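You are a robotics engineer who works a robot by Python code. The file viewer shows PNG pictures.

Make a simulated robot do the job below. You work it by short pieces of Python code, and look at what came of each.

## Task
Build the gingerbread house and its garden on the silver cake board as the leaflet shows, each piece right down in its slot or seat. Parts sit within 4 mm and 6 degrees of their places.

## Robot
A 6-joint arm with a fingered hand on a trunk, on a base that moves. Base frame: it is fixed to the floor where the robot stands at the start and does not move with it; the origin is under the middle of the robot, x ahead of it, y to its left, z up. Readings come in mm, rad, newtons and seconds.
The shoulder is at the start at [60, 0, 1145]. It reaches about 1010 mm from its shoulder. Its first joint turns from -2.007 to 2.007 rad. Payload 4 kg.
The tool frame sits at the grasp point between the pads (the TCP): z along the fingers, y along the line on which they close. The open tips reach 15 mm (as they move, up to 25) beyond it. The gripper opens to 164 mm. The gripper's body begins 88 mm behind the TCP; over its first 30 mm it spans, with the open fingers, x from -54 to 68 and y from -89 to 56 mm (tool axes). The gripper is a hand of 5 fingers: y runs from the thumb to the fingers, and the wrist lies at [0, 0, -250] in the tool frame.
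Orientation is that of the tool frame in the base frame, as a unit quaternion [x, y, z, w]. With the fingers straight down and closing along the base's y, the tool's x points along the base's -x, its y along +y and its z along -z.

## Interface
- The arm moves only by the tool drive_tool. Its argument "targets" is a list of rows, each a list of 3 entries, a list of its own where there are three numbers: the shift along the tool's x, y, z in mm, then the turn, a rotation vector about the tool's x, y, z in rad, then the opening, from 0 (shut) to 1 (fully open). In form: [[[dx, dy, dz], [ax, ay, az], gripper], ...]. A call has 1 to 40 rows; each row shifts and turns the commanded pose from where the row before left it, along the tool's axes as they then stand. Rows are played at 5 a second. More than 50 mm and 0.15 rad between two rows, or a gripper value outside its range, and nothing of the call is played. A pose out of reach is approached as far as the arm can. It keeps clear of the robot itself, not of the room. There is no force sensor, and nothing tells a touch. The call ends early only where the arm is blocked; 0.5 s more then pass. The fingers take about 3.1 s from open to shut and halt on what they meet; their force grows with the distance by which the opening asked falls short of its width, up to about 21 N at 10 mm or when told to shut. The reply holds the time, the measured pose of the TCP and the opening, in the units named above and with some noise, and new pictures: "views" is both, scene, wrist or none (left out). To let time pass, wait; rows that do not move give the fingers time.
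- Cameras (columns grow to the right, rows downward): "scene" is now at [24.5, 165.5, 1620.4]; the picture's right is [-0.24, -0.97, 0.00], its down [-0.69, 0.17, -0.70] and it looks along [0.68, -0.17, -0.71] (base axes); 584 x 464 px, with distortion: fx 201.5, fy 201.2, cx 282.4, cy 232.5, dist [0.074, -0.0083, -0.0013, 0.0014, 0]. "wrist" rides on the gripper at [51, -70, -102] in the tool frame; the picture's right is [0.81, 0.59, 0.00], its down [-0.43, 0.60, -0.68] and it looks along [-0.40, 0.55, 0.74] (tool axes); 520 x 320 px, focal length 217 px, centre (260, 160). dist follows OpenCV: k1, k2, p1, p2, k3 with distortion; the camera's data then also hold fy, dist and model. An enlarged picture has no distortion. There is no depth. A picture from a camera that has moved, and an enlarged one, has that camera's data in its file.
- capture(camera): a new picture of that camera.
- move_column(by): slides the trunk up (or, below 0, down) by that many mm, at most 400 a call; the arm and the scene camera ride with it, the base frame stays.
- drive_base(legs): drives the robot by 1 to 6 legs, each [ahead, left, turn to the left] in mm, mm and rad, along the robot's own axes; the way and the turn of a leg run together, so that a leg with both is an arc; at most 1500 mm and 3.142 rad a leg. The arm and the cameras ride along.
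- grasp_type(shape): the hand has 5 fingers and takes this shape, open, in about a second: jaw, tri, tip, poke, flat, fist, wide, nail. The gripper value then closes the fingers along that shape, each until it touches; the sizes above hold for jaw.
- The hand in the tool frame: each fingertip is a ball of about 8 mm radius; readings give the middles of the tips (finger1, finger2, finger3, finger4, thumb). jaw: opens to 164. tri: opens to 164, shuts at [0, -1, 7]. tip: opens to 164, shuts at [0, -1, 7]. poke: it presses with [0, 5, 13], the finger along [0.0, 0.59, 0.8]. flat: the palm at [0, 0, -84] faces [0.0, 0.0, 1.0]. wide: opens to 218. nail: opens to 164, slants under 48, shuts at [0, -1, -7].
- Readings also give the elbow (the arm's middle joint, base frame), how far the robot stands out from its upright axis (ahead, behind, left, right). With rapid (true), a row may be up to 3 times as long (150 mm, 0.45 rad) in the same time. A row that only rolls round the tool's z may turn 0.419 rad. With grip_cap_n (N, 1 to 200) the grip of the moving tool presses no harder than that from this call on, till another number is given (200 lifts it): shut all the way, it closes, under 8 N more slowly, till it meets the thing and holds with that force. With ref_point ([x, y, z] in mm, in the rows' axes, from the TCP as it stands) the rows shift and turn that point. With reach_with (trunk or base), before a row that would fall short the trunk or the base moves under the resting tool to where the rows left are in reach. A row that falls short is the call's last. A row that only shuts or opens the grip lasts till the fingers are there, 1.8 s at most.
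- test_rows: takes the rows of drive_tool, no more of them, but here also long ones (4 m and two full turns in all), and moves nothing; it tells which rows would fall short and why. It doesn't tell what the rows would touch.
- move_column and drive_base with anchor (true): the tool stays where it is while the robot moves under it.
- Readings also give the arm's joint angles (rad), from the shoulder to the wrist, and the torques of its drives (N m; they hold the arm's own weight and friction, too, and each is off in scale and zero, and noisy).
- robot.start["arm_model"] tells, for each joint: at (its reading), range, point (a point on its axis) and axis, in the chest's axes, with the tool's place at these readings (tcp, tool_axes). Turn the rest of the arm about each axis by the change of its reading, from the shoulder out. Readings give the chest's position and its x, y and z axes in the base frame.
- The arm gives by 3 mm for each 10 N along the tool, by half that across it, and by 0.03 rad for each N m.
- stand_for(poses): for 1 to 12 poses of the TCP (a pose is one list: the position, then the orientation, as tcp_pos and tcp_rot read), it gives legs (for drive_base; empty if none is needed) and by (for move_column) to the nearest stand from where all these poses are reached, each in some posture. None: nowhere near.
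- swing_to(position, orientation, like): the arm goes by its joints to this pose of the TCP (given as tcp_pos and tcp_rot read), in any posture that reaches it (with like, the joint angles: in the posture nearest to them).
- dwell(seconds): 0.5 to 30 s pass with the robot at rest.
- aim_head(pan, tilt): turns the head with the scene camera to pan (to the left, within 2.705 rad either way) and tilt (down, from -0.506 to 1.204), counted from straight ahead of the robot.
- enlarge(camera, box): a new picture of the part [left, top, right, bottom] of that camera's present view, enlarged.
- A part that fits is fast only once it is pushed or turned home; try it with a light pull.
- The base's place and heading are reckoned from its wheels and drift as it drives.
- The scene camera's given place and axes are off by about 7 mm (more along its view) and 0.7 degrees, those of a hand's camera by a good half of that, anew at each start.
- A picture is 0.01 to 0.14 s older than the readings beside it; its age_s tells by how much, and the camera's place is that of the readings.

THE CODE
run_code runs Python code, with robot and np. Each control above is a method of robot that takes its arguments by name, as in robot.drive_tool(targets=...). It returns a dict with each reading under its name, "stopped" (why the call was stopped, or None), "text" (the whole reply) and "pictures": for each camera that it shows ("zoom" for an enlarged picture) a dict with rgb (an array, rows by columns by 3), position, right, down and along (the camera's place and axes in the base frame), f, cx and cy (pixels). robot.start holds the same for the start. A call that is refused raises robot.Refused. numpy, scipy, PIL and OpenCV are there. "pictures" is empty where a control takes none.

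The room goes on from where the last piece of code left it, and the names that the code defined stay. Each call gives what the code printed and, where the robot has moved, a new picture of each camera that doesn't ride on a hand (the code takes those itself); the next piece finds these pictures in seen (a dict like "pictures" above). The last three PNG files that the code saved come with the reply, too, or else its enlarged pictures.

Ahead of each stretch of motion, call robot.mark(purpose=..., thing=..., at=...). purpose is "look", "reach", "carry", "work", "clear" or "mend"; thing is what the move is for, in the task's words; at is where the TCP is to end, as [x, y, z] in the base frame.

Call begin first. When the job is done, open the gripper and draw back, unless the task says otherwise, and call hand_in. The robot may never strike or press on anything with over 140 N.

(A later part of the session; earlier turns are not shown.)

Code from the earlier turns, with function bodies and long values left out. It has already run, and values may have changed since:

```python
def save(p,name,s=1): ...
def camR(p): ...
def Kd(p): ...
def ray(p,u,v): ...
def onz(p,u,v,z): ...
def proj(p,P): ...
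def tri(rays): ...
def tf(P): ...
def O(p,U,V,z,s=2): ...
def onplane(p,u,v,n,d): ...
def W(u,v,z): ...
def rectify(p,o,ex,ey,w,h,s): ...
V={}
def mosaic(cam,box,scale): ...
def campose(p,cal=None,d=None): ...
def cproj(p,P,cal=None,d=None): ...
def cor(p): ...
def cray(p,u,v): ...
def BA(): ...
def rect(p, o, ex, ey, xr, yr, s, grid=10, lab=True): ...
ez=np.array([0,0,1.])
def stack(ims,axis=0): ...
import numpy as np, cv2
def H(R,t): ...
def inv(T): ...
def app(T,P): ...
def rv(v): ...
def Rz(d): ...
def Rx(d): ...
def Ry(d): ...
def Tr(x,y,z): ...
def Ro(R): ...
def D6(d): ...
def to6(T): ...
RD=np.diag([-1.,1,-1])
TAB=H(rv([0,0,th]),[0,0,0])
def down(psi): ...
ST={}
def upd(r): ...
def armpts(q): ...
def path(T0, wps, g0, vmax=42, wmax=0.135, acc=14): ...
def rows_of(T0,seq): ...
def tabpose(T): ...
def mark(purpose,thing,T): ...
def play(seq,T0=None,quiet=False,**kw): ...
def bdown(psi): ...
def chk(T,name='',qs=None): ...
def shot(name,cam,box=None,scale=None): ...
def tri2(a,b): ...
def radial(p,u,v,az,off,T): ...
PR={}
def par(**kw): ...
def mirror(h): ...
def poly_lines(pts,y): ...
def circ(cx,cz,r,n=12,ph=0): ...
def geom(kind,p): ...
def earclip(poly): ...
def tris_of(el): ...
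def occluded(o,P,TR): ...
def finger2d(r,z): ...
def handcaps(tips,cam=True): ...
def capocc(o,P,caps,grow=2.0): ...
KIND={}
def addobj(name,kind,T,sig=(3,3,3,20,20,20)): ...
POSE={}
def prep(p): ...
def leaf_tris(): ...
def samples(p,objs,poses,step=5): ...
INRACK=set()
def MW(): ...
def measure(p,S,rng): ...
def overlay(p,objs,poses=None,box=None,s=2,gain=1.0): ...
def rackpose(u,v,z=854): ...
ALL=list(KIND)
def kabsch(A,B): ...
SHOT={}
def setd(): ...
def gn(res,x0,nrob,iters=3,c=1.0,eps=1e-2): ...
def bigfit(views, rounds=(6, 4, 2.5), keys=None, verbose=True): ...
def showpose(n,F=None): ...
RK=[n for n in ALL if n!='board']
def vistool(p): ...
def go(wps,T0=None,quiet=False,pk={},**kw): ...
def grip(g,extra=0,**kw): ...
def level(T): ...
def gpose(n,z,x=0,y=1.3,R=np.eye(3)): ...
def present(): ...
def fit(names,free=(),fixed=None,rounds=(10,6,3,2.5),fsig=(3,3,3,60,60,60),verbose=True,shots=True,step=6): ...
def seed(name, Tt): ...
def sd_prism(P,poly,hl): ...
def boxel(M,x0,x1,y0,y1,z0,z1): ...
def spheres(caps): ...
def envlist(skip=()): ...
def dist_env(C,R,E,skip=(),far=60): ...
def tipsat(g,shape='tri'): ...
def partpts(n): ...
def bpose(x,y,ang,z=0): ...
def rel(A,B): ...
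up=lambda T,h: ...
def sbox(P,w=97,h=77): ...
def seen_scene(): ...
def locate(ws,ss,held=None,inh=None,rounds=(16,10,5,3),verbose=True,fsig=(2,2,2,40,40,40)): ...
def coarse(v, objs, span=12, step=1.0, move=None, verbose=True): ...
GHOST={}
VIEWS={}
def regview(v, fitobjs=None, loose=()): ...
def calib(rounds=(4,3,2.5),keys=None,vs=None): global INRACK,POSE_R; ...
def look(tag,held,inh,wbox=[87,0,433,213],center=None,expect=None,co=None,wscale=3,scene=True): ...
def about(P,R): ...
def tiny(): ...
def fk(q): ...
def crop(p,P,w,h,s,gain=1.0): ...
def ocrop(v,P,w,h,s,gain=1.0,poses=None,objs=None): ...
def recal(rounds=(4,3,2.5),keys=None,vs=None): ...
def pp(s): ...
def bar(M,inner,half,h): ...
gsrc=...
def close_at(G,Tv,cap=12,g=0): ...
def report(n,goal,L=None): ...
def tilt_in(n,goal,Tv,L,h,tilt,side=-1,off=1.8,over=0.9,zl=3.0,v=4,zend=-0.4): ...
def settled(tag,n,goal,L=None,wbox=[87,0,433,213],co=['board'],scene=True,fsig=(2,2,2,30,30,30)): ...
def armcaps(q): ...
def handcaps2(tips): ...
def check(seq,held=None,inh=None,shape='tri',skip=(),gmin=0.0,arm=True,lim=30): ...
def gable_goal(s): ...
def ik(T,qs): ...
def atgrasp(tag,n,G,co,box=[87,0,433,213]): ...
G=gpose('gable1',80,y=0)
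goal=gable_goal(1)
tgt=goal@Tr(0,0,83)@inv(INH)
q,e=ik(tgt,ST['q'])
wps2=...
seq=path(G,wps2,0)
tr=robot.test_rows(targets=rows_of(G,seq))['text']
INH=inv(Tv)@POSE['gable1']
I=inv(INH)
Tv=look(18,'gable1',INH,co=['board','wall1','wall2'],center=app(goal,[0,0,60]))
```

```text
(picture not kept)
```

```python
INH=inv(Tv)@POSE['gable1']; I=inv(INH)
go([dict(T=goal@Tr(0,0,40)@I,v=2,r=1),dict(T=goal@Tr(0,0,27)@I,v=4)],Tv)
Tv=look(19,'gable1',INH,co=['board','wall1','wall2'],center=app(goal,[0,0,60])); report('gable1',goal,PR['gs']); tiny()
```

```text
t 54.3 7 rows; uvz [946.9 110.5 966. ] psi 20.95 z-axis [ 0.01 -0.01 -1.  ] err [ 0.6  0.6 -1.7  1.7  3.7 -1.1] open 5.2 chest z 1144.0
  coarse w19 [0. 1. 0.] score 0.0238, at zero 0.0144, next 0.0203
  w19 gable1:290/0.21 wall1:93/0.39 wall2:280/0.16 board:201/0.39
  s19 gable1:53/0.22 wall1:60/0.11 wall2:30/0.23 board:330/0.17
  moved gable1 [ 0.3 -0.1  0.  -1.4 -4.5  0.2] sd [0.1 0.1 0.2 1.2 1.  1.1]
  shot ('scene', 54.3) [-0.1  0.1  0.1  0.2  0.1  0.3] sd [0.5 0.6 0.4 0.6 0.6 0.5]
  shot ('wrist', 54.3) [-1.6 -0.6 -0.1 -0.9  0.1  1.5] sd [0.1 0.1 0.1 0.8 0.8 0.3]
vis-cmd [ 0.5  0.3 -0.7 -2.   2.6 -1.4] vis-read [-0.1 -0.3  1.  -3.7 -1.1 -0.3]
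part in goal frame [-0.42  0.39 27.72  0.98 -1.82  1.83]
ends [[-52.43, 0.29, 27.62], [51.6, 0.48, 27.81]]
at 54 s; pictures: scene, a.png
```

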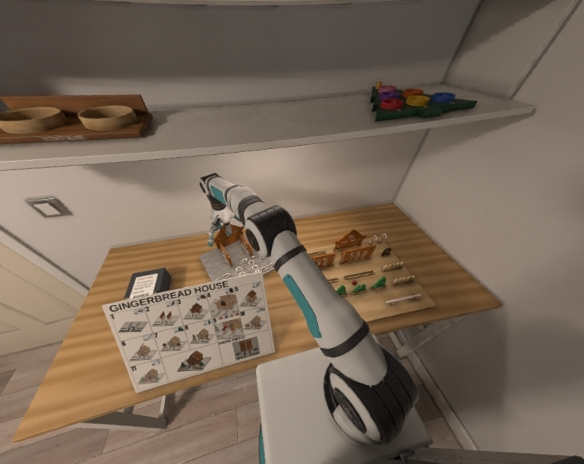

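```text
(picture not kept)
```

```python
INH=inv(Tv)@POSE['gable1']; I=inv(INH)
go([dict(T=goal@Tr(0,0,-0.8)@I,v=7)],Tv)
Tv=look(20,'gable1',INH,co=['board','wall1','wall2'],center=app(goal,[0,0,60])); report('gable1',goal,PR['gs']); tiny()
```

```text
t 55.6 5 rows; uvz [946.  111.3 936.5] psi 20.95 z-axis [ 0.01 -0.01 -1.  ] err [ 1.8  0.  -0.1  0.9  0.2 -1.5] open 5.3 chest z 1144.1
  coarse w20 [-1.  1.  0.] score 0.0240, at zero 0.0107, next 0.0205
  w20 gable1:291/0.28 wall1:117/0.45 wall2:225/0.19 board:170/0.40
  s20 gable1:47/0.28 wall1:58/0.29 wall2:12/0.36 board:320/0.17
  moved gable1 [-0.3  0.2  0.1  1.7  5.1  0.2] sd [0.1 0.1 0.2 1.2 1.  1.1]
  shot ('scene', 55.6) [-0.2  0.2  0.1  0.2  0.1  0.1] sd [0.5 0.6 0.5 0.6 0.6 0.6]
  shot ('wrist', 55.6) [-0.7  1.   0.6  3.7 -2.6 -1.6] sd [0.1 0.1 0.1 0.8 0.7 0.5]
vis-cmd [ 0.3 -0.3 -1.2  5.2 -2.7 -0.2] vis-read [-1.5 -0.4 -1.1  4.3 -2.9  1.3]
part in goal frame [-0.42 -0.48  0.48 -2.81  2.59  0.4 ]
ends [[-52.44, -0.5, 0.62], [51.59, -0.46, 0.35]]
at 56 s; pictures: scene, a.png
```

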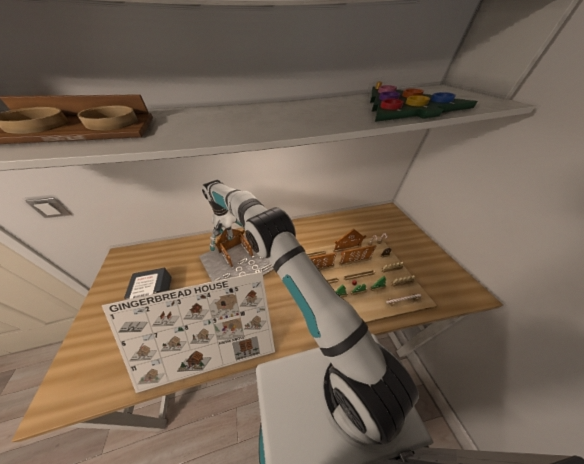

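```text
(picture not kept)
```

```python
mark('clear','gable',ST['C']@Tr(-100,0,-40)); grip(0.22)
Tv=settled(21,'gable1',goal,PR['gs'],co=['board','wall1','wall2'],fsig=(1,1,1,10,10,10)); ST['C']=Tv.copy()
for n in ('wall1','wall2'): pass
G=gpose('gable2',80,y=0)
wps=[dict(T=Tv@Tr(-5,0,-32),r=20,g=0.24),dict(T=Tv@Tr(-110,0,-40),r=50),dict(T=G@Tr(130,0,-40),r=70),dict(T=G@Tr(15,0,-25),r=20),dict(T=G,v=20,g=0.22)]
check(path(Tv,wps,0.22)); tiny()
```

```text
t 57.5 open 35.6 tips [[15.7, 21.2, 6.8], [-15.7, 20.7, 5.9], [-0.3, -26.9, 6.3]] 
  coarse w21 [0. 2. 0.] score 0.0234, at zero 0.0096, next 0.0185
  w21 gable1:311/0.28 wall1:135/0.70 wall2:114/0.29 board:145/0.36
  s21 gable1:57/0.25 wall1:58/0.30 wall2:12/0.30 board:326/0.18
  moved gable1 [-0.1  0.4 -0.4 -1.3  0.9  0.8] sd [0.1 0.1 0.1 1.1 1.  1.1]
  shot ('scene', 57.5) [-0.1  0.2 -0.   0.2  0.1  0.2] sd [0.5 0.6 0.5 0.6 0.6 0.6]
  shot ('wrist', 57.5) [-1.3  0.7  0.9  3.1 -1.8  0.1] sd [0.1 0.1 0.1 0.8 0.8 0.3]
part in goal frame [-0.53 -0.13  0.08 -4.11  3.48  1.18]
ends [[-52.55, -0.19, 0.26], [51.48, -0.07, -0.11]]
vis-cmd [ 0.3 -0.6  0.2  3.6 -2.3 -1.3]
hand 19 rows: f3tip/gable1 10@0, f2tip/gable1 10@2, f1mid*/gable1 16@3, f1tip*/wall2 29@5, f4tip/gable2 19@12, f4tip*/gable2 11@13, f4mid*/gable2 13@14, f3tip/gable2 10@15, f2tip/gable2 9@18
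arm 19 rows: shelf 54@3, shelf2 46@4, shelf 35@6, shelf2 33@7
joint 19 rows: j6 0.12@3
at 58 s; pictures: scene, a.png
```

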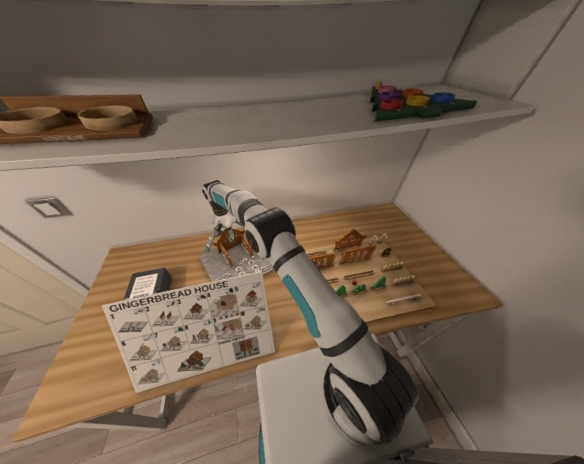

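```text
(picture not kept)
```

```python
wps[1]['v']=30; wps[3]['v']=28
mark('reach','gable',G); go(wps)
Tv=atgrasp(22,'gable2',G,['gable2','roof2']); regview('w22',RK)
shot('s22','scene',sbox(app(POSE['board'],[0,-20,40])),6)
fit(['s22'],free=['wall1','wall2','gable1'],rounds=(4,2.5),fsig=(0.7,0.7,0.1,5,2,10))
for n,g in (('wall1',bpose(-PR['Xwall'],0,90)),('wall2',bpose(PR['Xwall'],0,90)),('gable1',bpose(0,PR['ws'],0))): print(n,rel(g,POSE[n]).round(1))
save(overlay(V['w22'],ALL,s=1),'a.png')
```

```text
t 62.7 21 rows; uvz [ 808.2 -443.9  930.7] psi 0.29 z-axis [-0.  0. -1.] err [ 0.8  0.2 -0.1  1.2  1.6 -2.5] open 35.7 chest z 1144.3
  coarse w22 [-1.  2.  0.] score 0.0216, at zero 0.0160, next 0.0174
  w22 gable2:292/0.29 roof2:189/0.07
  shot ('wrist', 62.7) [-1.1  1.4  0.2 -0.9 -2.7 -1.6] sd [0.1 0.1 0.  0.8 0.4 0.4]
grasp offset [-0.1  0.1  0.4 -0.5  1.4 -1.7]
  s22 wall1:60/0.14 wall2:92/0.19 gable1:123/0.19 board:603/0.14
  moved wall1 [ 0.2 -0.1  0.  -0.  -0.1  3.9] sd [0.4 0.3 0.1 3.7 1.9 2.9]
  moved wall2 [-0.  -0.  -0.  -1.  -0.   0.4] sd [0.4 0.2 0.1 3.3 2.  2.7]
  moved gable1 [-0.2 -0.3 -0.   0.7 -0.6  0.9] sd [0.2 0.3 0.1 2.6 1.8 3.6]
  shot ('scene', 62.7) [ 0.  -0.1 -0.  -0.   0.1  0.1] sd [0.5 0.5 0.4 0.5 0.5 0.4]
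wall1 [-0.3  0.  -0.1  0.2 -0.5 -7. ]
wall2 [-0.4 -0.1 -0.1 -0.5 -0.5 -5.3]
gable1 [-0.4 -0.9  0.1 -3.4  2.9  3.2]
at 63 s; pictures: scene, a.png
```

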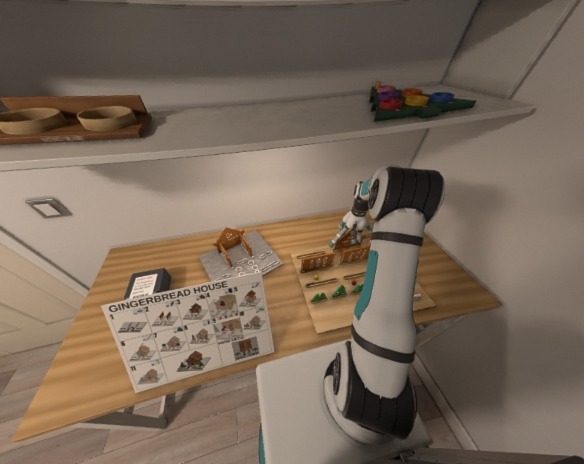

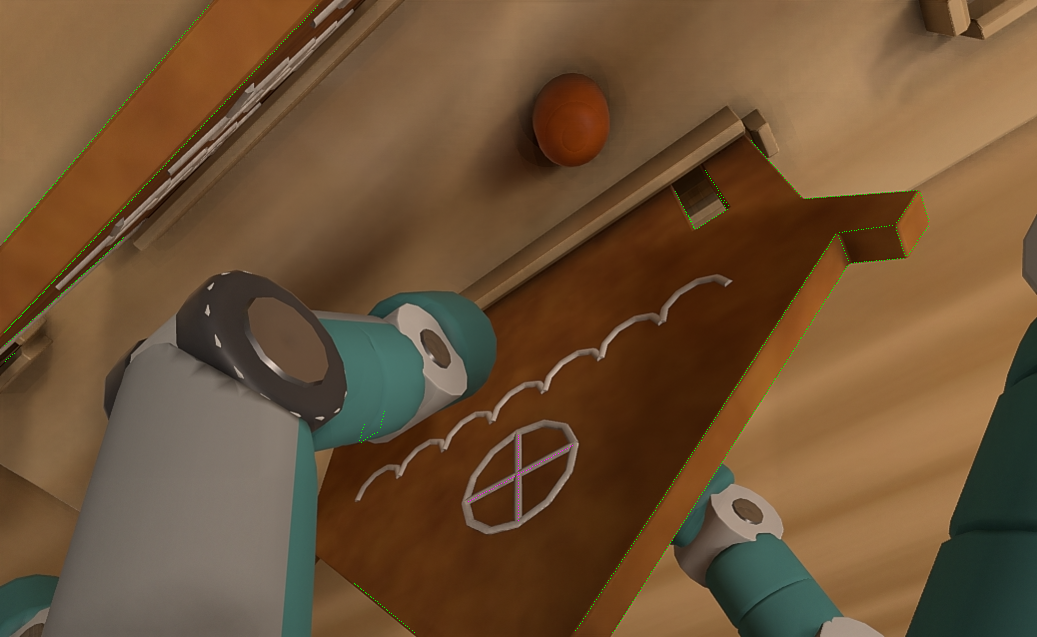

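```python
mark('reach','gable',G); close_at(G,Tv)
INH=inv(G)@POSE['gable2']; goal=gable_goal(-1)
tgt=goal@Tr(0,0,82)@inv(INH)
wps2=[dict(T=up(G,42),r=20,v=25),dict(T=H(down(0),W(815,-230,985)),r=60),dict(T=tgt@Tr(-150,0,0),r=40),dict(T=tgt@Tr(-15,0,-2),r=10),dict(T=tgt,v=15)]
seq=path(G,wps2,0); check(seq,'gable2',INH)
q,e=ik(tgt,ST['q']); print(q,app(inv(TAB),armpts(q))[3:6]); tiny()
```

```text
t 64.6 open 2.4 tips [[6.0, 8.3, 7.3], [-5.8, 8.0, 7.5], [-0.2, -10.2, 7.6]] 
wall spacing 103.83 vs 104.03
hand 18 rows: f4tip*/cane1 25@0
arm 18 rows: shelf2 13@12
joint 18 rows: j6 0.27@12
part 18 rows: rack 13@0, orange 30@1, wall2 10@13, wall1 9@17
[-0.4   0.63  0.    1.38 -0.    1.13  0.03] [[ 500.94  -76.99 1406.65]
 [ 623.95  -24.55 1387.2 ]
 [ 852.99   73.23 1270.76]]
at 65 s; pictures: scene, a.png
```

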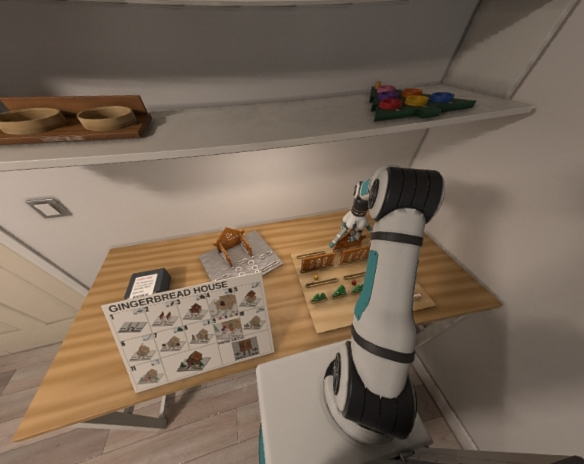

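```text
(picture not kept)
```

```python
wps2=[dict(T=up(G,42),r=20,v=25),dict(T=H(down(0),W(812,-250,990)),r=60),dict(T=H(down(12),W(815,-90,1025)),r=50),dict(T=tgt@Tr(-15,0,-2),r=10),dict(T=tgt,v=15)]
seq=path(G,wps2,0); check(seq,'gable2',INH)
mark('carry','gable',goal@inv(INH)); go(wps2); INRACK.discard('gable2')
Tv=look(23,'gable2',INH,co=['board','wall1','wall2'],center=app(goal,[0,0,90])); report('gable2',goal,PR['gs'])
save(overlay(V['w23'],ALL,s=1),'a.png')
```

```text
hand 17 rows: f4tip*/cane1 26@0
arm 17 rows: shelf2 24@14
joint 17 rows: j6 0.28@15
part 17 rows: rack 13@0, wall2 11@14, wall1 9@16
t 69.2 17 rows; uvz [ 854.4   74.8 1021.7] psi 21.26 z-axis [-0. -0. -1.] err [ 1.1  2.1 -0.9  1.8  1.2  5.3] open 4.4 chest z 1144.1
  coarse w23 [ 0.  2. -1.] score 0.0237, at zero 0.0085, next 0.0163
  w23 gable2:316/0.24 wall1:68/0.50 wall2:64/0.28 gable1:94/0.21 board:734/0.29
  s23 gable2:106/0.23 wall1:37/0.19 wall2:44/0.24 gable1:10/0.24 board:549/0.15
  moved gable2 [  2.    0.3   2.4  22.9 -18.1  31.6] sd [0.1 0.1 0.1 1.  1.1 1. ]
  shot ('scene', 69.2) [ 0.  -0.3 -0.1 -0.2 -0.1  0.1] sd [0.5 0.5 0.3 0.6 0.5 0.4]
  shot ('wrist', 69.2) [-1.6  0.1  0.3 -0.2 -1.6 -3.1] sd [0.1 0.2 0.1 0.8 0.4 0.3]
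vis-cmd [0.3 1.4 0.1 2.3 0.2 5.6] vis-read [-0.8 -0.7  1.1  0.5 -1.   0.3]
part in goal frame [  1.76   1.5   84.27  20.02 -17.41  26.11]
ends [[-50.23, 0.15, 83.36], [53.75, 2.84, 85.19]]
at 69 s; pictures: scene, a.png
```

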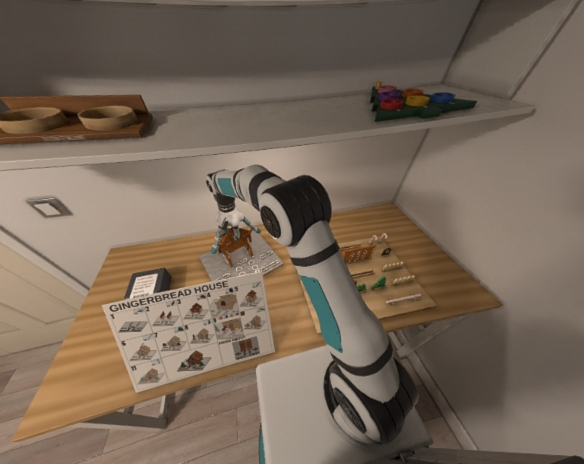

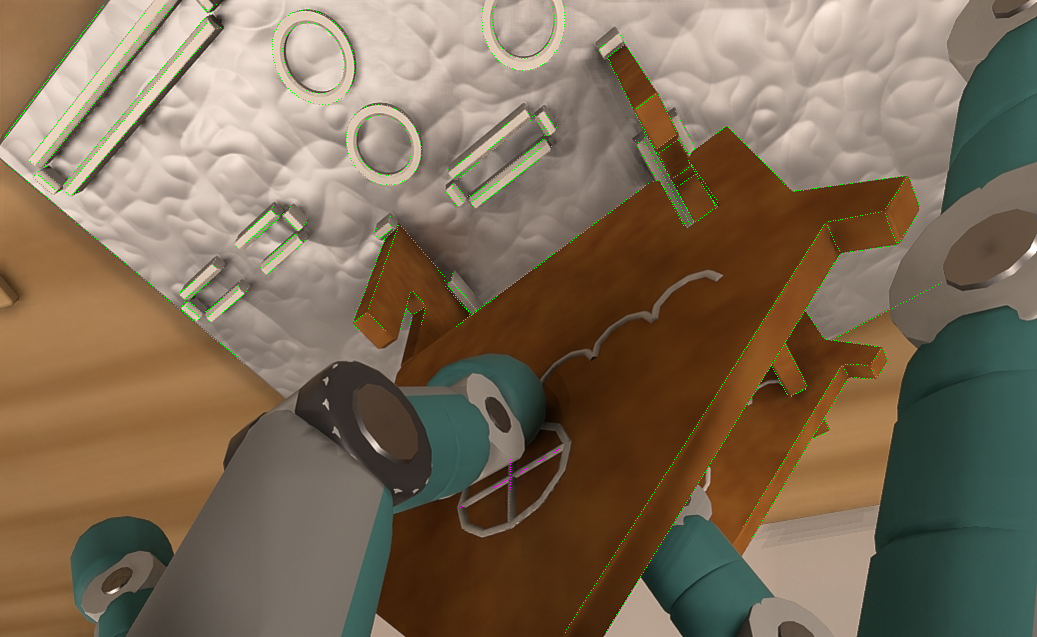

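```python
regview('w23',['board'],loose=['gable2']); regview('s23',['board'],loose=['gable2'])
INH=inv(Tv)@POSE['gable2']; I=inv(INH)
go([dict(T=goal@Tr(0,0,78)@I,v=4,r=2),dict(T=goal@Tr(0,0,42)@I,v=10)],Tv)
Tv=look(24,'gable2',INH,co=['board','wall1','wall2'],center=app(goal,[0,0,60])); report('gable2',goal,PR['gs'])
print('slot tops',app(inv(goal)@POSE['gable2'],[[-52,0,37],[52,0,37]])); tiny()
```

```text
t 71.0 7 rows; uvz [853.6  75.  978.9] psi 19.93 z-axis [-0.03  0.01 -1.  ] err [ 1.  -0.  -0.5  0.3 -2.6 -3. ] open 4.4 chest z 1144.1
  coarse w24 [ 0.  1. -1.] score 0.0255, at zero 0.0134, next 0.0175
  w24 gable2:316/0.21 wall1:104/0.36 wall2:25/0.20 gable1:57/0.33 board:761/0.25
  s24 gable2:87/0.22 wall1:29/0.20 wall2:33/0.19 gable1:19/0.23 board:506/0.16
  moved gable2 [ 0.3  0.1 -0.1  1.1 -4.1  0. ] sd [0.1 0.1 0.1 0.9 1.1 0.9]
  shot ('scene', 71.0) [ 0.2 -0.1  0.1  0.  -0.   0.2] sd [0.5 0.5 0.4 0.6 0.5 0.4]
  shot ('wrist', 71.0) [-0.7  0.8 -0.1  1.6 -1.5 -0.9] sd [0.1 0.2 0.1 0.7 0.4 0.3]
vis-cmd [-0.6 -0.7  0.3  1.2 -4.5 -3.8] vis-read [-1.6 -0.7  0.8  0.9 -1.9 -0.8]
part in goal frame [ 1.21 -0.76 41.66  0.   -8.14  4.03]
ends [[-50.81, -0.97, 41.23], [53.22, -0.55, 42.08]]
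slot tops [[-51.09  -0.97  78.23]
 [ 52.9   -0.55  79.08]]
at 71 s; pictures: scene, a.png
```

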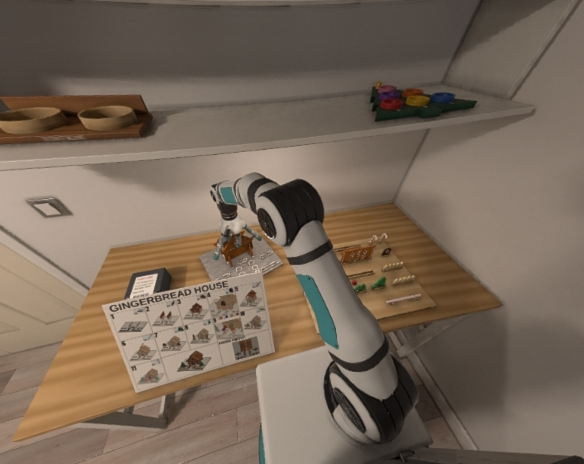

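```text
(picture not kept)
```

```python
INH=inv(Tv)@POSE['gable2']; I=inv(INH)
go([dict(T=goal@Tr(0,0,40)@I,v=2,r=1),dict(T=goal@Tr(0,0,26)@I,v=4)],Tv)
Tv=look(25,'gable2',INH,co=['board','wall1','wall2'],center=app(goal,[0,0,60])); report('gable2',goal,PR['gs'])
d=rel(goal,POSE['gable2'])
if d[2]<28.5 and np.abs(d[3:]).max()<20:
    INH=inv(Tv)@POSE['gable2']; I=inv(INH)
    go([dict(T=goal@Tr(0,0,-0.8)@I,v=7)],Tv)
    Tv=look(26,'gable2',INH,co=['board','wall1','wall2'],center=app(goal,[0,0,60])); report('gable2',goal,PR['gs'])
tiny()
```

```text
t 72.4 5 rows; uvz [854.5  74.6 964.2] psi 19.93 z-axis [-0.03  0.01 -1.  ] err [ 0.4  0.6 -1.8 -2.6 -0.9 -3.1] open 4.3 chest z 1144.1
  coarse w25 [ 0.  1. -1.] score 0.0235, at zero 0.0163, next 0.0169
  w25 gable2:307/0.24 wall1:113/0.48 wall2:13/0.18 gable1:22/0.49 board:722/0.26
  s25 gable2:77/0.28 wall1:30/0.21 wall2:28/0.25 gable1:26/0.19 board:486/0.16
  moved gable2 [ -0.   -1.3  -0.  -17.9   0.   -0.9] sd [0.1 0.1 0.1 1.1 1.1 1. ]
  shot ('scene', 72.4) [ 0.1  0.   0.1  0.1 -0.1  0. ] sd [0.5 0.5 0.4 0.6 0.6 0.4]
  shot ('wrist', 72.4) [-0.5  0.6 -0.3 -0.1 -0.8 -2.4] sd [0.1 0.1 0.1 0.8 0.6 0.4]
vis-cmd [ 0.   0.6 -1.  -5.  -2.3 -3.8] vis-read [-0.4  0.1  0.8 -2.3 -1.4 -0.7]
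part in goal frame [  0.2   -0.26  26.98 -12.14  -2.13   2.97]
ends [[-51.81, -0.42, 26.87], [52.22, -0.11, 27.09]]
t 73.9 5 rows; uvz [855.4  75.  937.5] psi 19.52 z-axis [-0.03  0.02 -1.  ] err [ 0.5  1.6 -1.9  9.3  6.2  5.2] open 4.3 chest z 1144.2
  coarse w26 [1. 1. 0.] score 0.0233, at zero 0.0158, next 0.0154
  w26 gable2:288/0.31 wall1:115/0.40 gable1:27/0.15 board:704/0.25
  s26 gable2:70/0.40 wall1:32/0.25 wall2:38/0.19 gable1:29/0.10 board:466/0.17
  moved gable2 [ 0.2  0.9  0.1 11.  -2.5  4.9] sd [0.1 0.1 0.1 1.  1.1 1. ]
  shot ('scene', 73.9) [-0.1 -0.1  0.1  0.  -0.  -0. ] sd [0.5 0.6 0.4 0.6 0.6 0.4]
  shot ('wrist', 73.9) [-0.9 -0.6 -0.5 -0.5  0.2 -0.2] sd [0.1 0.1 0.1 0.6 0.5 0.3]
vis-cmd [ 0.1 -0.8 -1.3  5.2  4.5  5.5] vis-read [-0.4 -2.4  0.6 -4.1 -1.7  0.3]
part in goal frame [-0.28 -0.35  0.56  6.06  2.07 -0.51]
ends [[-52.29, -0.32, 0.67], [51.74, -0.37, 0.45]]
at 74 s; pictures: scene, a.png
```

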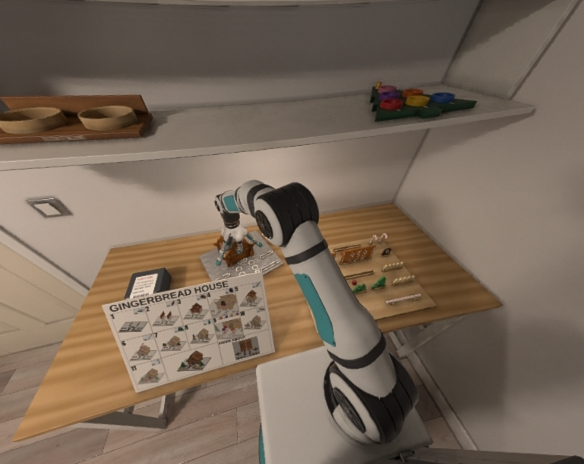

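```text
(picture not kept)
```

```python
mark('clear','gable',ST['C']@Tr(-100,0,-40)); grip(0.22)
Tv=settled(27,'gable2',goal,PR['gs'],co=['board','wall1','gable2'],fsig=(1,1,1,10,10,10)); ST['C']=Tv.copy()
def tri3(w,a,s,b):
    X,e=tri([cray(V[w],*a),cray(V[s],b[0]/2,b[1]/2)]); return app(inv(vistool(V[w])),X).round(1),np.round(e,1)
print('th PIP',tri3('w6',(384,418),'s6',(490,243)),'DIP',tri3('w6',(497,413),'s6',(435,321)))
print('f2 DIP',tri3('w6',(678,497),'s6',(369,394)))
print('f1 PIP',tri3('w6',(1012,238),'s6',(490,372)),'DIP',tri3('w6',(975,20),'s6',(539,452)))
T6=vistool(V['w6'])
for off in (9,10): print('f2 PIP',radial(V['s6'],325/2,375/2,54,-off,T6),'DIP',radial(V['s6'],369/2,394/2,54,-off+1,T6),radial(V['w6'],678,497,54,-off+1,T6),'th',radial(V['w6'],384,418,-90,off,T6),radial(V['w6'],497,413,-90,off-1,T6))
print(finger2d(10,6),finger2d(25.5,6),finger2d(90,7))
def capdraw(v,box,s,T=None,tips=None):
    p=V[v]; T=vistool(V['w'+v[1:]]) if T is None else T; l,t,r_,b=box; im=cv2.resize(p['rgb'][t:b,l:r_],None,fx=s,fy=s,interpolation=cv2.INTER_CUBIC); R_,o_=campose(p)
    for a,b_,r in handcaps(p['tips'] if tips is None else tips):
        for c in (a,b_):
            c=app(T,c); uv=cproj(p,c)[0]; cv2.circle(im,(int((uv[0]-l)*s),int((uv[1]-t)*s)),int(s*r*p['f']/((c-o_)@R_)[2]),(255,255,0),1)
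    return im
save(capdraw('s6',[60,20,340,270],4),'a.png')
```

```text
t 75.6 open 35.4 tips [[14.9, 20.7, 5.6], [-13.7, 21.0, 7.1], [0.0, -26.0, 6.6]] 
  coarse w27 [1. 2. 0.] score 0.0231, at zero 0.0052, next 0.0142
  w27 gable2:302/0.29 wall1:144/0.32 wall2:10/0.84 gable1:36/0.35 board:505/0.28
  s27 gable2:76/0.22 wall1:32/0.19 wall2:40/0.15 gable1:30/0.09 board:464/0.17
  moved gable2 [-0.2  0.1 -0.5 -7.3  1.   2.5] sd [0.1 0.1 0.1 0.9 1.  1. ]
  shot ('scene', 75.6) [-0.   0.  -0.  -0.   0.   0.1] sd [0.5 0.6 0.4 0.6 0.6 0.4]
  shot ('wrist', 75.6) [-1.8 -0.4 -0.2  0.9  0.4 -2. ] sd [0.1 0.1 0.1 0.6 0.4 0.3]
part in goal frame [-0.45 -0.26  0.11 -1.28  3.11  1.96]
ends [[-52.46, -0.36, 0.27], [51.57, -0.16, -0.06]]
vis-cmd [ 0.3 -0.8 -0.   7.6  5.6  5.8]
th PIP (array([  9.6, -43.9, -41.1]), array([1.2, 1.2])) DIP (array([  5.5, -18.4, -10.3]), array([1.7, 1.7]))
f2 DIP (array([ 23.4,  16.7, -10.2]), array([0.1, 0.1]))
f1 PIP (array([ 70.4, -20.3, -40.3]), array([4.8, 4.8])) DIP (array([ 84.2, -26.8,  -7.7]), array([4.4, 4.4]))
f2 PIP [ 44.8 -39.2] DIP [26.  -8.3] [28.  -9.1] th [ 43.2 -38.1] [ 20.7 -12. ]
f2 PIP [ 45.8 -40.6] DIP [27.  -9.9] [ 27.2 -10.3] th [ 43.9 -39.6] [ 22.  -14.1]
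[[ 44.   -92.  ]
 [ 44.39 -37.  ]
 [ 25.92  -6.1 ]
 [ 10.     6.  ]] [[ 44.   -92.  ]
 [ 56.96 -38.55]
 [ 41.45  -6.06]
 [ 25.5    6.  ]] [[ 44.   -92.  ]
 [ 75.35 -46.81]
 [ 87.15 -12.8 ]
 [ 90.     7.  ]]
at 76 s; pictures: scene, a.png
```

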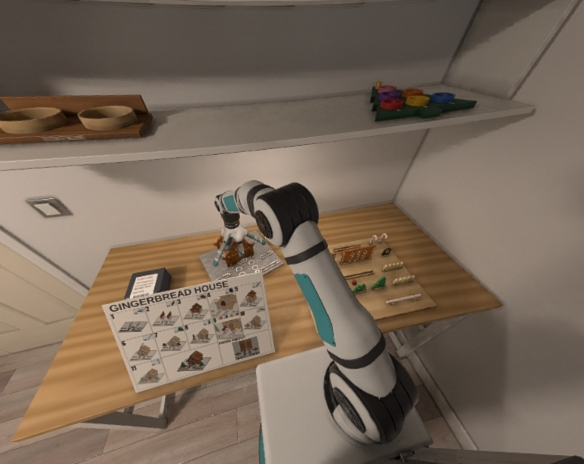

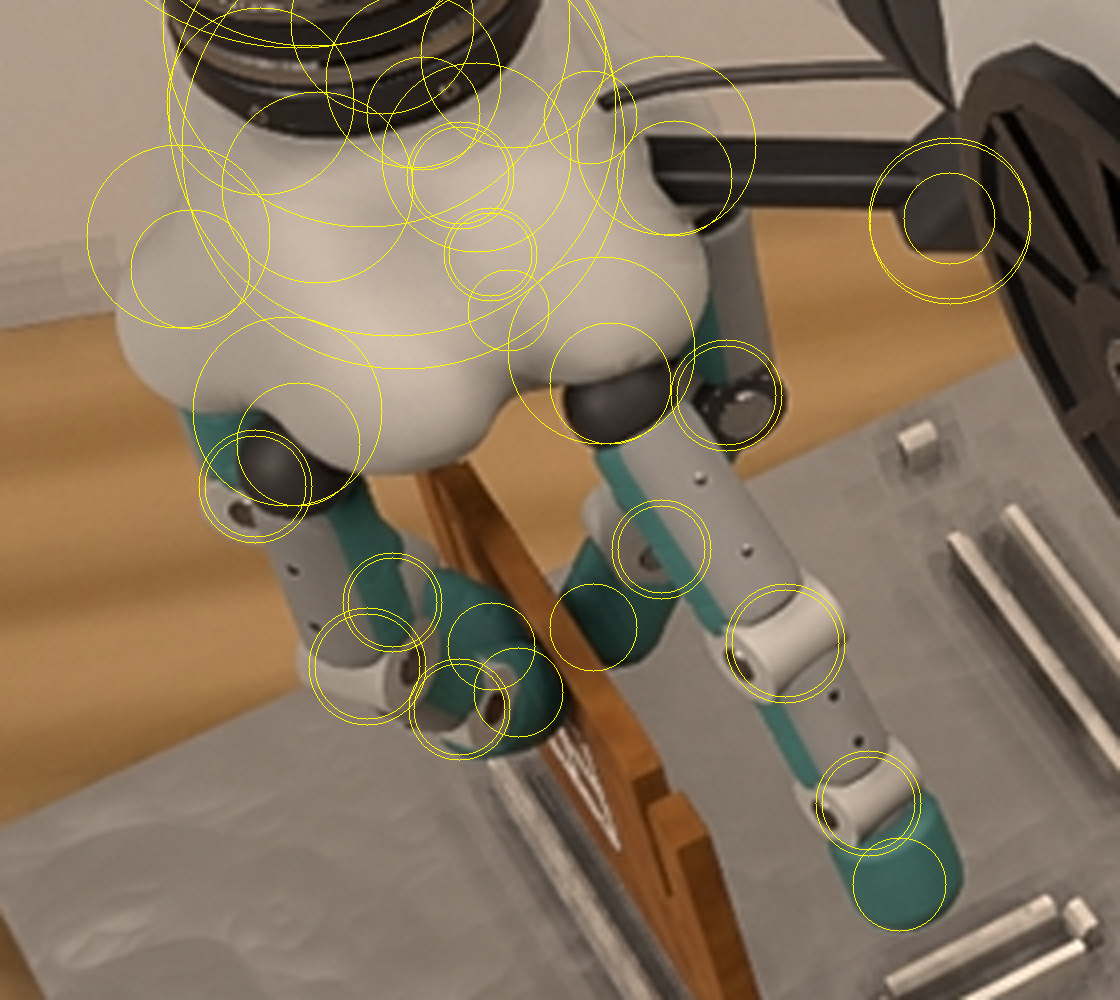

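```python
S_=bpose(0,PR['Ydoor'],0); G=gpose('door',48,y=0); INH=inv(G)@POSE['door']
def dpose(th_,y,z): return S_@Tr(0,y,z)@Ro(Rx(th_))
Tv=ST['C']
wps=[dict(T=Tv@Tr(-5,0,-32),r=20,g=0.24),dict(T=Tv@Tr(-120,0,-40),r=50,v=30),dict(T=H(down(0),W(790,-400,1000)),r=70),dict(T=G@Tr(0,0,-70),r=45,g=0.2),dict(T=G,v=20)]
check(path(Tv,wps,0.22))
for phi in (32,35,38):
  for beta in (0,6):
    T=dpose(phi,1.4,3.4)@inv(INH)@Ro(Ry(beta))
    print(phi,beta,tabpose(T)); check([(T,0.03),(T@Tr(0,0,-14),0.03),(Tr(*(S_[:3,1]*12+ez*5))@T,0.03),(Tr(*(S_[:3,1]*-10+ez*20))@T,0.03),(Tr(*(S_[:3,1]*-10+ez*-2))@T,0.03)],skip=['door'],lim=25)
tiny()
```

```text
hand 24 rows: f3tip/gable2 10@0, f2tip/gable2 10@2, f1mid*/gable2 12@3, f1tip*/gable2 29@5, f1tip*/roof2 14@19, f1mid*/roof2 14@21, f3tip/door 9@22, f2tip/door 7@23
arm 24 rows: shelf2 37@6
joint 24 rows: 
32 0 uvz [817.5  58.6 902.9] psi 21.63 z-axis [ 0.49  0.2  -0.85]
hand 5 rows: f1tip*/board 10@0, f2mid/gable2 -2@2, f1tip*/board 14@4
arm 5 rows: leaflet 31@4
joint 5 rows: 
32 6 uvz [817.5  58.6 902.9] psi 21.63 z-axis [ 0.45  0.29 -0.84]
hand 5 rows: f4tip*/board 1@0, f3mid/gable2 -2@2, f4tip*/board 5@4
arm 5 rows: leaflet 40@4
joint 5 rows: 
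35 0 uvz [815.5  57.8 901.5] psi 21.63 z-axis [ 0.53  0.21 -0.82]
hand 5 rows: f1tip*/board 8@0, f2mid/gable2 1@2, f1tip*/board 13@4
arm 5 rows: leaflet 17@4
joint 5 rows: 
35 6 uvz [815.5  57.8 901.5] psi 21.63 z-axis [ 0.49  0.31 -0.81]
hand 5 rows: f4tip*/board -1@0, f3mid/gable2 1@2, f4tip*/board 5@4
arm 5 rows: leaflet 28@4
joint 5 rows: 
38 0 uvz [813.7  57.1 900. ] psi 21.63 z-axis [ 0.57  0.23 -0.79]
hand 5 rows: f1tip*/board 6@0, wrist/leaflet 12@1, f2mid/gable2 4@2, wrist/leaflet 10@4
arm 5 rows: leaflet 3@4
joint 5 rows: 
38 6 uvz [813.7  57.1 900. ] psi 21.63 z-axis [ 0.53  0.32 -0.78]
hand 5 rows: f4tip*/board -3@0
arm 5 rows: leaflet 17@4
joint 5 rows:
at 76 s; pictures: a.png
```

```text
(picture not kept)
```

```python
regview('w27',['board','gable2','wall1','wall2','gable1']); regview('s27',['board','gable2','wall1','wall2','gable1'])
for n in ('wall1','wall2','gable1','gable2'): GHOST[n+'_b']=(KIND[n],POSE[n].copy())
for v in ('w11','s11','s12','w15','s15'): VIEWS.pop(v,None)
mark('reach','door',G); go(wps)
shot('w28','wrist',[87,0,433,213],3); SHOT[('wrist',V['w28']['pose'])]=np.array([-1,0.5,0,0,0,0.]); setd()
shot('s28','scene',sbox(app(POSE['board'],[0,-40,40])),6)
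save(overlay(V['w28'],ALL,s=1),'a.png'); print(ST['tips'])
```

```text
t 81.4 24 rows; uvz [ 729.1 -594.8  895. ] psi 0.38 z-axis [ 0.    0.01 -1.  ] err [-0.1  0.5  3.6 -3.5  5.3 -6.2] open 33.4 chest z 1144.4
[[ 110.9  -36.2  -10.2]
 [  13.5   19.9    7. ]
 [ -14.6   19.1    5.7]
 [-111.7  -36.    -9.7]
 [  -0.3  -24.7    6.5]]
at 81 s; pictures: scene, a.png
```

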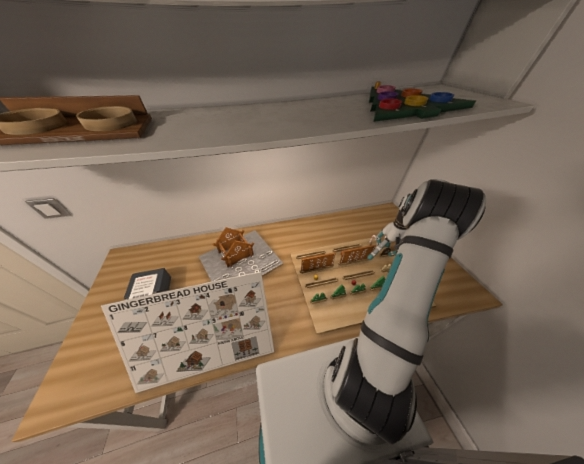

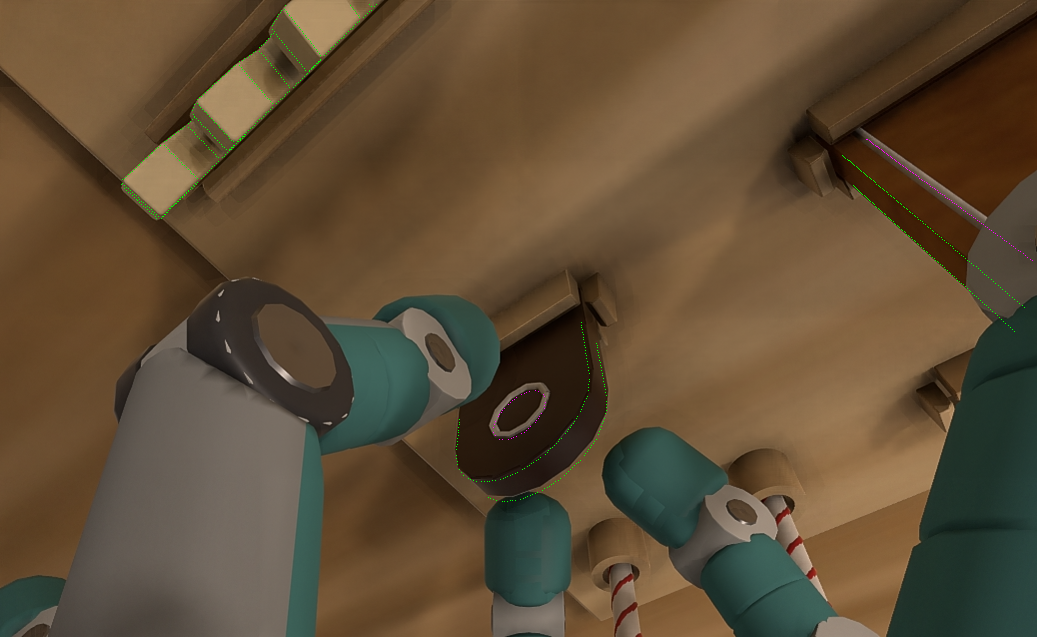

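```python
fit(['w28'],rounds=(6,4,3)); regview('w28',RK); regview('s28',['board','gable2','wall1','wall2','gable1'])
gsrc=gsrc.replace("np.linspace(0,np.pi/2,6)[:-1]","np.linspace(0,np.pi/2,8)[:-1]").replace("circ(0,p['dz'],p['dr'])","circ(0,p['dz'],p['dr'],20)"); exec(gsrc)
recal((4,3,2.5,2)); pp('dL dH dz dr t Ydoor Idoor Rdoor rhd fL fH fz0 fz1 fw fs')
for n in ('wall1','wall2','gable1','gable2'): POSE[n]=GHOST[n+'_b'][1].copy(); print(n,to6(inv(POSE['board'])@POSE[n]).round(1))
showpose('door'); showpose('fence1')
Tv=vistool(V['w28']); G=gpose('door',PR['dH']-3,y=0); print('grasp offset',rel(G,Tv).round(1))
save(ocrop('w28',app(POSE['door'],[0,0,30]),240,240,3,gain=1.8),'a.png')
```

```text
w28 roof2:83/0.92 fence1:111/0.34 door:71/0.86
  shot ('wrist', 81.4) [-0.6  0.5 -0.8 -4.9 -2.   0.6] sd [0.3 0.2 0.1 1.7 1.8 1.3]
2  s0_r1:959/0.12 s0_r2:591/0.17 s0_r3:622/0.12 s1_rackL:888/0.12 s1_rackR:575/0.15 w3:747/0.20 s3:461/0.15 w4:571/0.15 w2:1133/0.19 s1_board:590/0.14 s0_b:262/0.10 w0_b:271/0.13 w6:671/0.17 s6:414/0.20 w10:621/0.19 s10:363/0.18 w12:583/0.19 w16:451/0.14 w22:413/0.14 w23:655/0.18 s23:506/0.15 w27:848/0.19 s27:597/0.15 w28:276/0.27 s28:823/0.15
CAL {'scene': array([ -5.8 ,  -4.27,  -5.52,  -1.33, -11.46,   8.62]), 'wrist': array([-2.29, -1.15,  1.34, -0.85, -0.59, -0.47]), 'base': array([2.31, 0.28, 1.49])} sd [0.89 1.89 1.96 0.67 1.03 1.   0.51 1.74 1.86 0.73 1.07 1.12 0.68 0.76 0.77]
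{'dL': 17.53, 'dH': 52.22, 'dz': 34.1, 'dr': 6.81, 't': 6.82, 'Ydoor': -64.19, 'Idoor': 18.67, 'Rdoor': 17.86, 'rhd': 7.11, 'fL': 44.24, 'fH': 39.88, 'fz0': 21.66, 'fz1': 33.07, 'fw': 5.97, 'fs': 18.32}
wall1 [ -51.9   -0.9    0.6   -1.2   -0.3 1564.8]
wall2 [  51.7   -0.9    0.2   -1.8    0.2 1565.5]
gable1 [-0.3 48.4  0.4 -2.  -1.2 -0.9]
gable2 [ -0.8 -50.5   0.2  -1.1   0.3  -1.3]
door [ 728.26 -593.37  850.81] yaw,rx,ry [-89.87  -0.02   0.  ]
fence1 [ 653.46 -578.42  850.8 ] yaw,rx,ry [-89.82   0.04   0.03]
grasp offset [-1.4  2.   5.  -5.1  4.6 -4.3]
at 81 s; pictures: a.png
```

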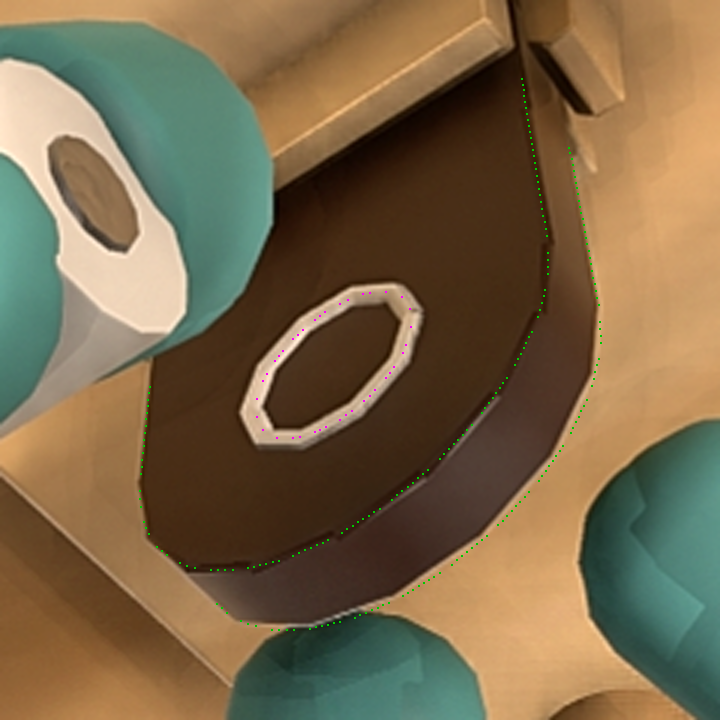

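```python
gsrc=gsrc.replace("np.linspace(0,np.pi/2,8)[:-1]","np.linspace(0,np.pi/2,6)[:-1]").replace("circ(0,p['dz'],p['dr'],20)","circ(0,p['dz'],p['dr'],10)"); exec(gsrc)
par(dH=(51.5,1),dr=(7.1,.5)); recal((3,2.5,2)); pp('dL dH dz dr')
for n in ('wall1','wall2','gable1','gable2'): POSE[n]=GHOST[n+'_b'][1].copy()
Tv=vistool(V['w28']); G=gpose('door',48,y=0.5); print('grasp offset',rel(G,Tv).round(1))
mark('reach','door',G)
go([dict(T=G,v=4,g=0.16)],Tv); grip(0,grip_cap_n=5); print(ST['tips'])
INH=inv(G)@POSE['door']
shot('w29','wrist',[87,0,433,213],3); seed('w29',G)
fit(['w29'],free=['door'],rounds=(10,6,3,2.5),fsig=(2,2,0.5,40,10,40)); Tv=vistool(V['w29']); INH=inv(Tv)@POSE['door']
print('vis-cmd',rel(G,Tv).round(1),'inh',to6(INH@Tr(0,0,48)@Ro(RD)).round(1))
save(ocrop('w29',app(POSE['door'],[0,0,30]),300,240,3,gain=1.8),'a.png')
```

```text
2  s0_r1:965/0.12 s0_r2:599/0.17 s0_r3:622/0.12 s1_rackL:887/0.12 s1_rackR:586/0.15 w3:748/0.21 s3:461/0.16 w4:571/0.15 w2:1132/0.18 s1_board:588/0.14 s0_b:262/0.09 w0_b:269/0.14 w6:671/0.17 s6:414/0.19 w10:622/0.19 s10:361/0.18 w12:581/0.19 w16:451/0.14 w22:413/0.14 w23:654/0.18 s23:507/0.15 w27:848/0.19 s27:597/0.15 w28:273/0.30 s28:823/0.14
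CAL {'scene': array([ -5.79,  -4.32,  -5.53,  -1.37, -11.47,   8.65]), 'wrist': array([-2.29, -1.12,  1.31, -0.88, -0.58, -0.4 ]), 'base': array([2.31, 0.32, 1.48])} sd [0.88 1.89 1.96 0.67 1.03 1.   0.51 1.74 1.86 0.73 1.07 1.12 0.68 0.76 0.77]
{'dL': 17.5, 'dH': 52.38, 'dz': 34.87, 'dr': 6.96}
grasp offset [-1.5  1.6  3.3 -5.5  4.6 -5.5]
t 82.1 1 rows; uvz [ 728.4 -593.3  900.3] psi -0.20 z-axis [ 0. -0. -1.] err [-0.  -0.3 -1.5 -1.2 -1.6  4.5] open 28.9 chest z 1144.4
t 83.8 open 3.2 tips [[7.7, 9.0, 8.3], [-6.5, 9.0, 7.0], [-0.3, -9.8, 7.1]] 
[[ 102.8  -34.    -3. ]
 [   7.7    9.     8.3]
 [  -6.5    9.     7. ]
 [-102.8  -33.7   -3.4]
 [  -0.3   -9.8    7.1]]
  w29 door:55/0.47 roof2:77/1.05 fence1:173/0.29
  moved door [  0.2  -0.3   0.    7.4   1.5 -27.3] sd [ 0.4  0.9  0.5 14.7  7.5  9.9]
  shot ('wrist', 83.8) [ 1.7 -1.9  0.2 -1.9 -0.3 -7.7] sd [0.2 0.2 0.2 1.7 1.4 1.5]
vis-cmd [ 1.2  0.1  0.4 -1.4 -6.3  0.1] inh [-1.5 -1.2 -0.4 -5.9  7.9 27.1]
at 84 s; pictures: scene, a.png
```

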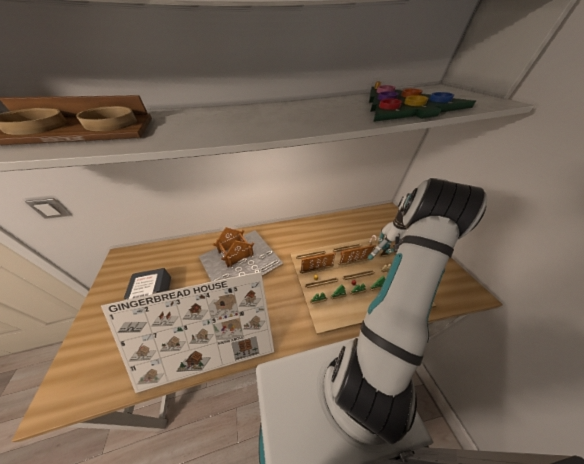

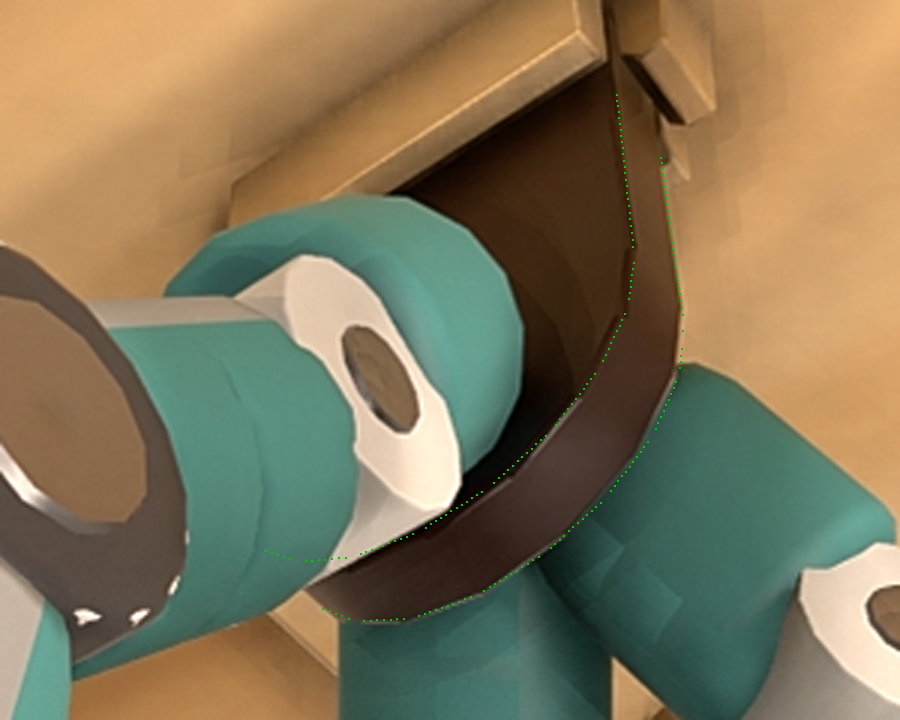

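```python
INH=inv(G)@Tr(0,0,0)@gpose('door',48,y=0)@Tr(-1,-0.8,0)@inv(Tr(0,0,48)@Ro(RD)); INH=Tr(-1,-0.8,0)@inv(Tr(0,0,48)@Ro(RD))
S_=bpose(0,PR['Ydoor'],0)
tgt=dpose(35,1.4,3.4)@Tr(0,0,17)@inv(INH)
wps=[dict(T=up(Tv,60),r=30,v=25),dict(T=H(down(0),W(700,-470,1015)),r=70),dict(T=H(down(12)@Rx(-20),W(760,-150,1000)),r=80),dict(T=Tr(*(S_[:3,0]*25+ez*35))@tgt,r=25),dict(T=tgt,v=15)]
print(tabpose(wps[2]['T']),tabpose(tgt))
check(path(Tv,wps,0),'door',INH,gmin=0.03); tiny()
```

```text
uvz [ 760. -150. 1000.] psi 12.00 z-axis [ 0.34  0.07 -0.94] uvz [807.2  55.7 916.2] psi 21.61 z-axis [ 0.53  0.21 -0.82]
hand 23 rows: f1mid*/roof2 12@0, f1tip*/roof2 18@2, f3tip/wall2 25@19, f3mid/gable2 22@21
arm 23 rows: leaflet 25@22
joint 23 rows: 
part 23 rows: rack 13@0, roof2 9@4, roof1 15@10, wall2 8@19, gable2 16@21, board 9@22
at 84 s; pictures: a.png
```

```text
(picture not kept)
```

```python
wps=[dict(T=up(Tv,85),r=35,v=25),dict(T=H(down(0),W(690,-480,1020)),r=60),dict(T=H(down(12)@Rx(-15),W(745,-130,1005)),r=80),dict(T=Tr(*(S_[:3,0]*22+ez*40-S_[:3,1]*10))@tgt,r=25),dict(T=tgt,v=15)]
check(path(Tv,wps,0),'door',INH,gmin=0.03)
mark('carry','door',dpose(18,0.8,1.2)@inv(INH)); go(wps,Tv); INRACK.discard('door')
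shot('w30','wrist',[87,0,433,320],3); shot('s30','scene',sbox(app(S_,[0,0,30])),6); print(ST['tips'])
SHOT[('wrist',V['w30']['pose'])]=np.zeros(6); setd(); POSE['door']=vistool(V['w30'])@INH
coarse('w30',['board','gable2','wall1','wall2'],span=6)
Tv=locate(['w30'],['s30'],'door',INH,rounds=(8,5,3),fsig=(1.5,1.5,1.5,50,50,50)); report('door',S_)
save(overlay(V['w30'],ALL,s=1,gain=1.3),'a.png'); save(overlay(V['s30'],ALL,s=2),'b.png')
```

```text
hand 24 rows: f1mid*/roof2 12@0, f1tip*/roof2 18@2, f3mid/gable2 22@23
arm 24 rows: leaflet 25@23
joint 24 rows: 
part 24 rows: rack 13@0, roof2 22@5, roof1 17@13, wall2 16@20, gable2 18@22, board 9@23
t 89.7 24 rows; uvz [810.5  55.  920.7] psi 20.83 z-axis [ 0.53  0.21 -0.82] err [-1.9  4.9 -2.1  3.1 -3.1 11.3] open 5.5 chest z 1144.4
[[ 93.5 -29.7   3. ]
 [  5.7   8.7   7.3]
 [ -7.9   9.    7.2]
 [-92.8 -30.1   3.3]
 [ -0.4  -9.7   6.1]]
  coarse w30 [-1. -1.  0.] score 0.0224, at zero 0.0184, next 0.0141
  w30 door:80/0.53 wall1:76/0.55 wall2:44/0.45 gable2:111/0.78 board:634/0.58
  s30 wall1:58/0.12 wall2:21/0.17 gable1:107/0.16 gable2:67/0.11 board:324/0.11
  moved door [  0.9  -1.2   0.3 -38.5 -10.    3. ] sd [0.2 0.4 0.8 5.4 7.7 8.9]
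  shot ('scene', 89.7) [-0.1 -0.  -0.   0.1  0.   0. ] sd [0.5 0.5 0.3 0.6 0.5 0.4]
  shot ('wrist', 89.7) [0.4 0.1 0.6 0.6 1.2 0.4] sd [0.1 0.1 0.  0.4 0.5 0.3]
vis-cmd [-1.7  5.6 -1.3 -1.5 -2.4 10.2] vis-read [ 0.2  0.7  0.7 -4.6  0.8 -1. ]
part in goal frame [  2.7   -5.66  21.24 574.14  -9.22 -10.84]
at 90 s; pictures: scene, a.png, b.png
```

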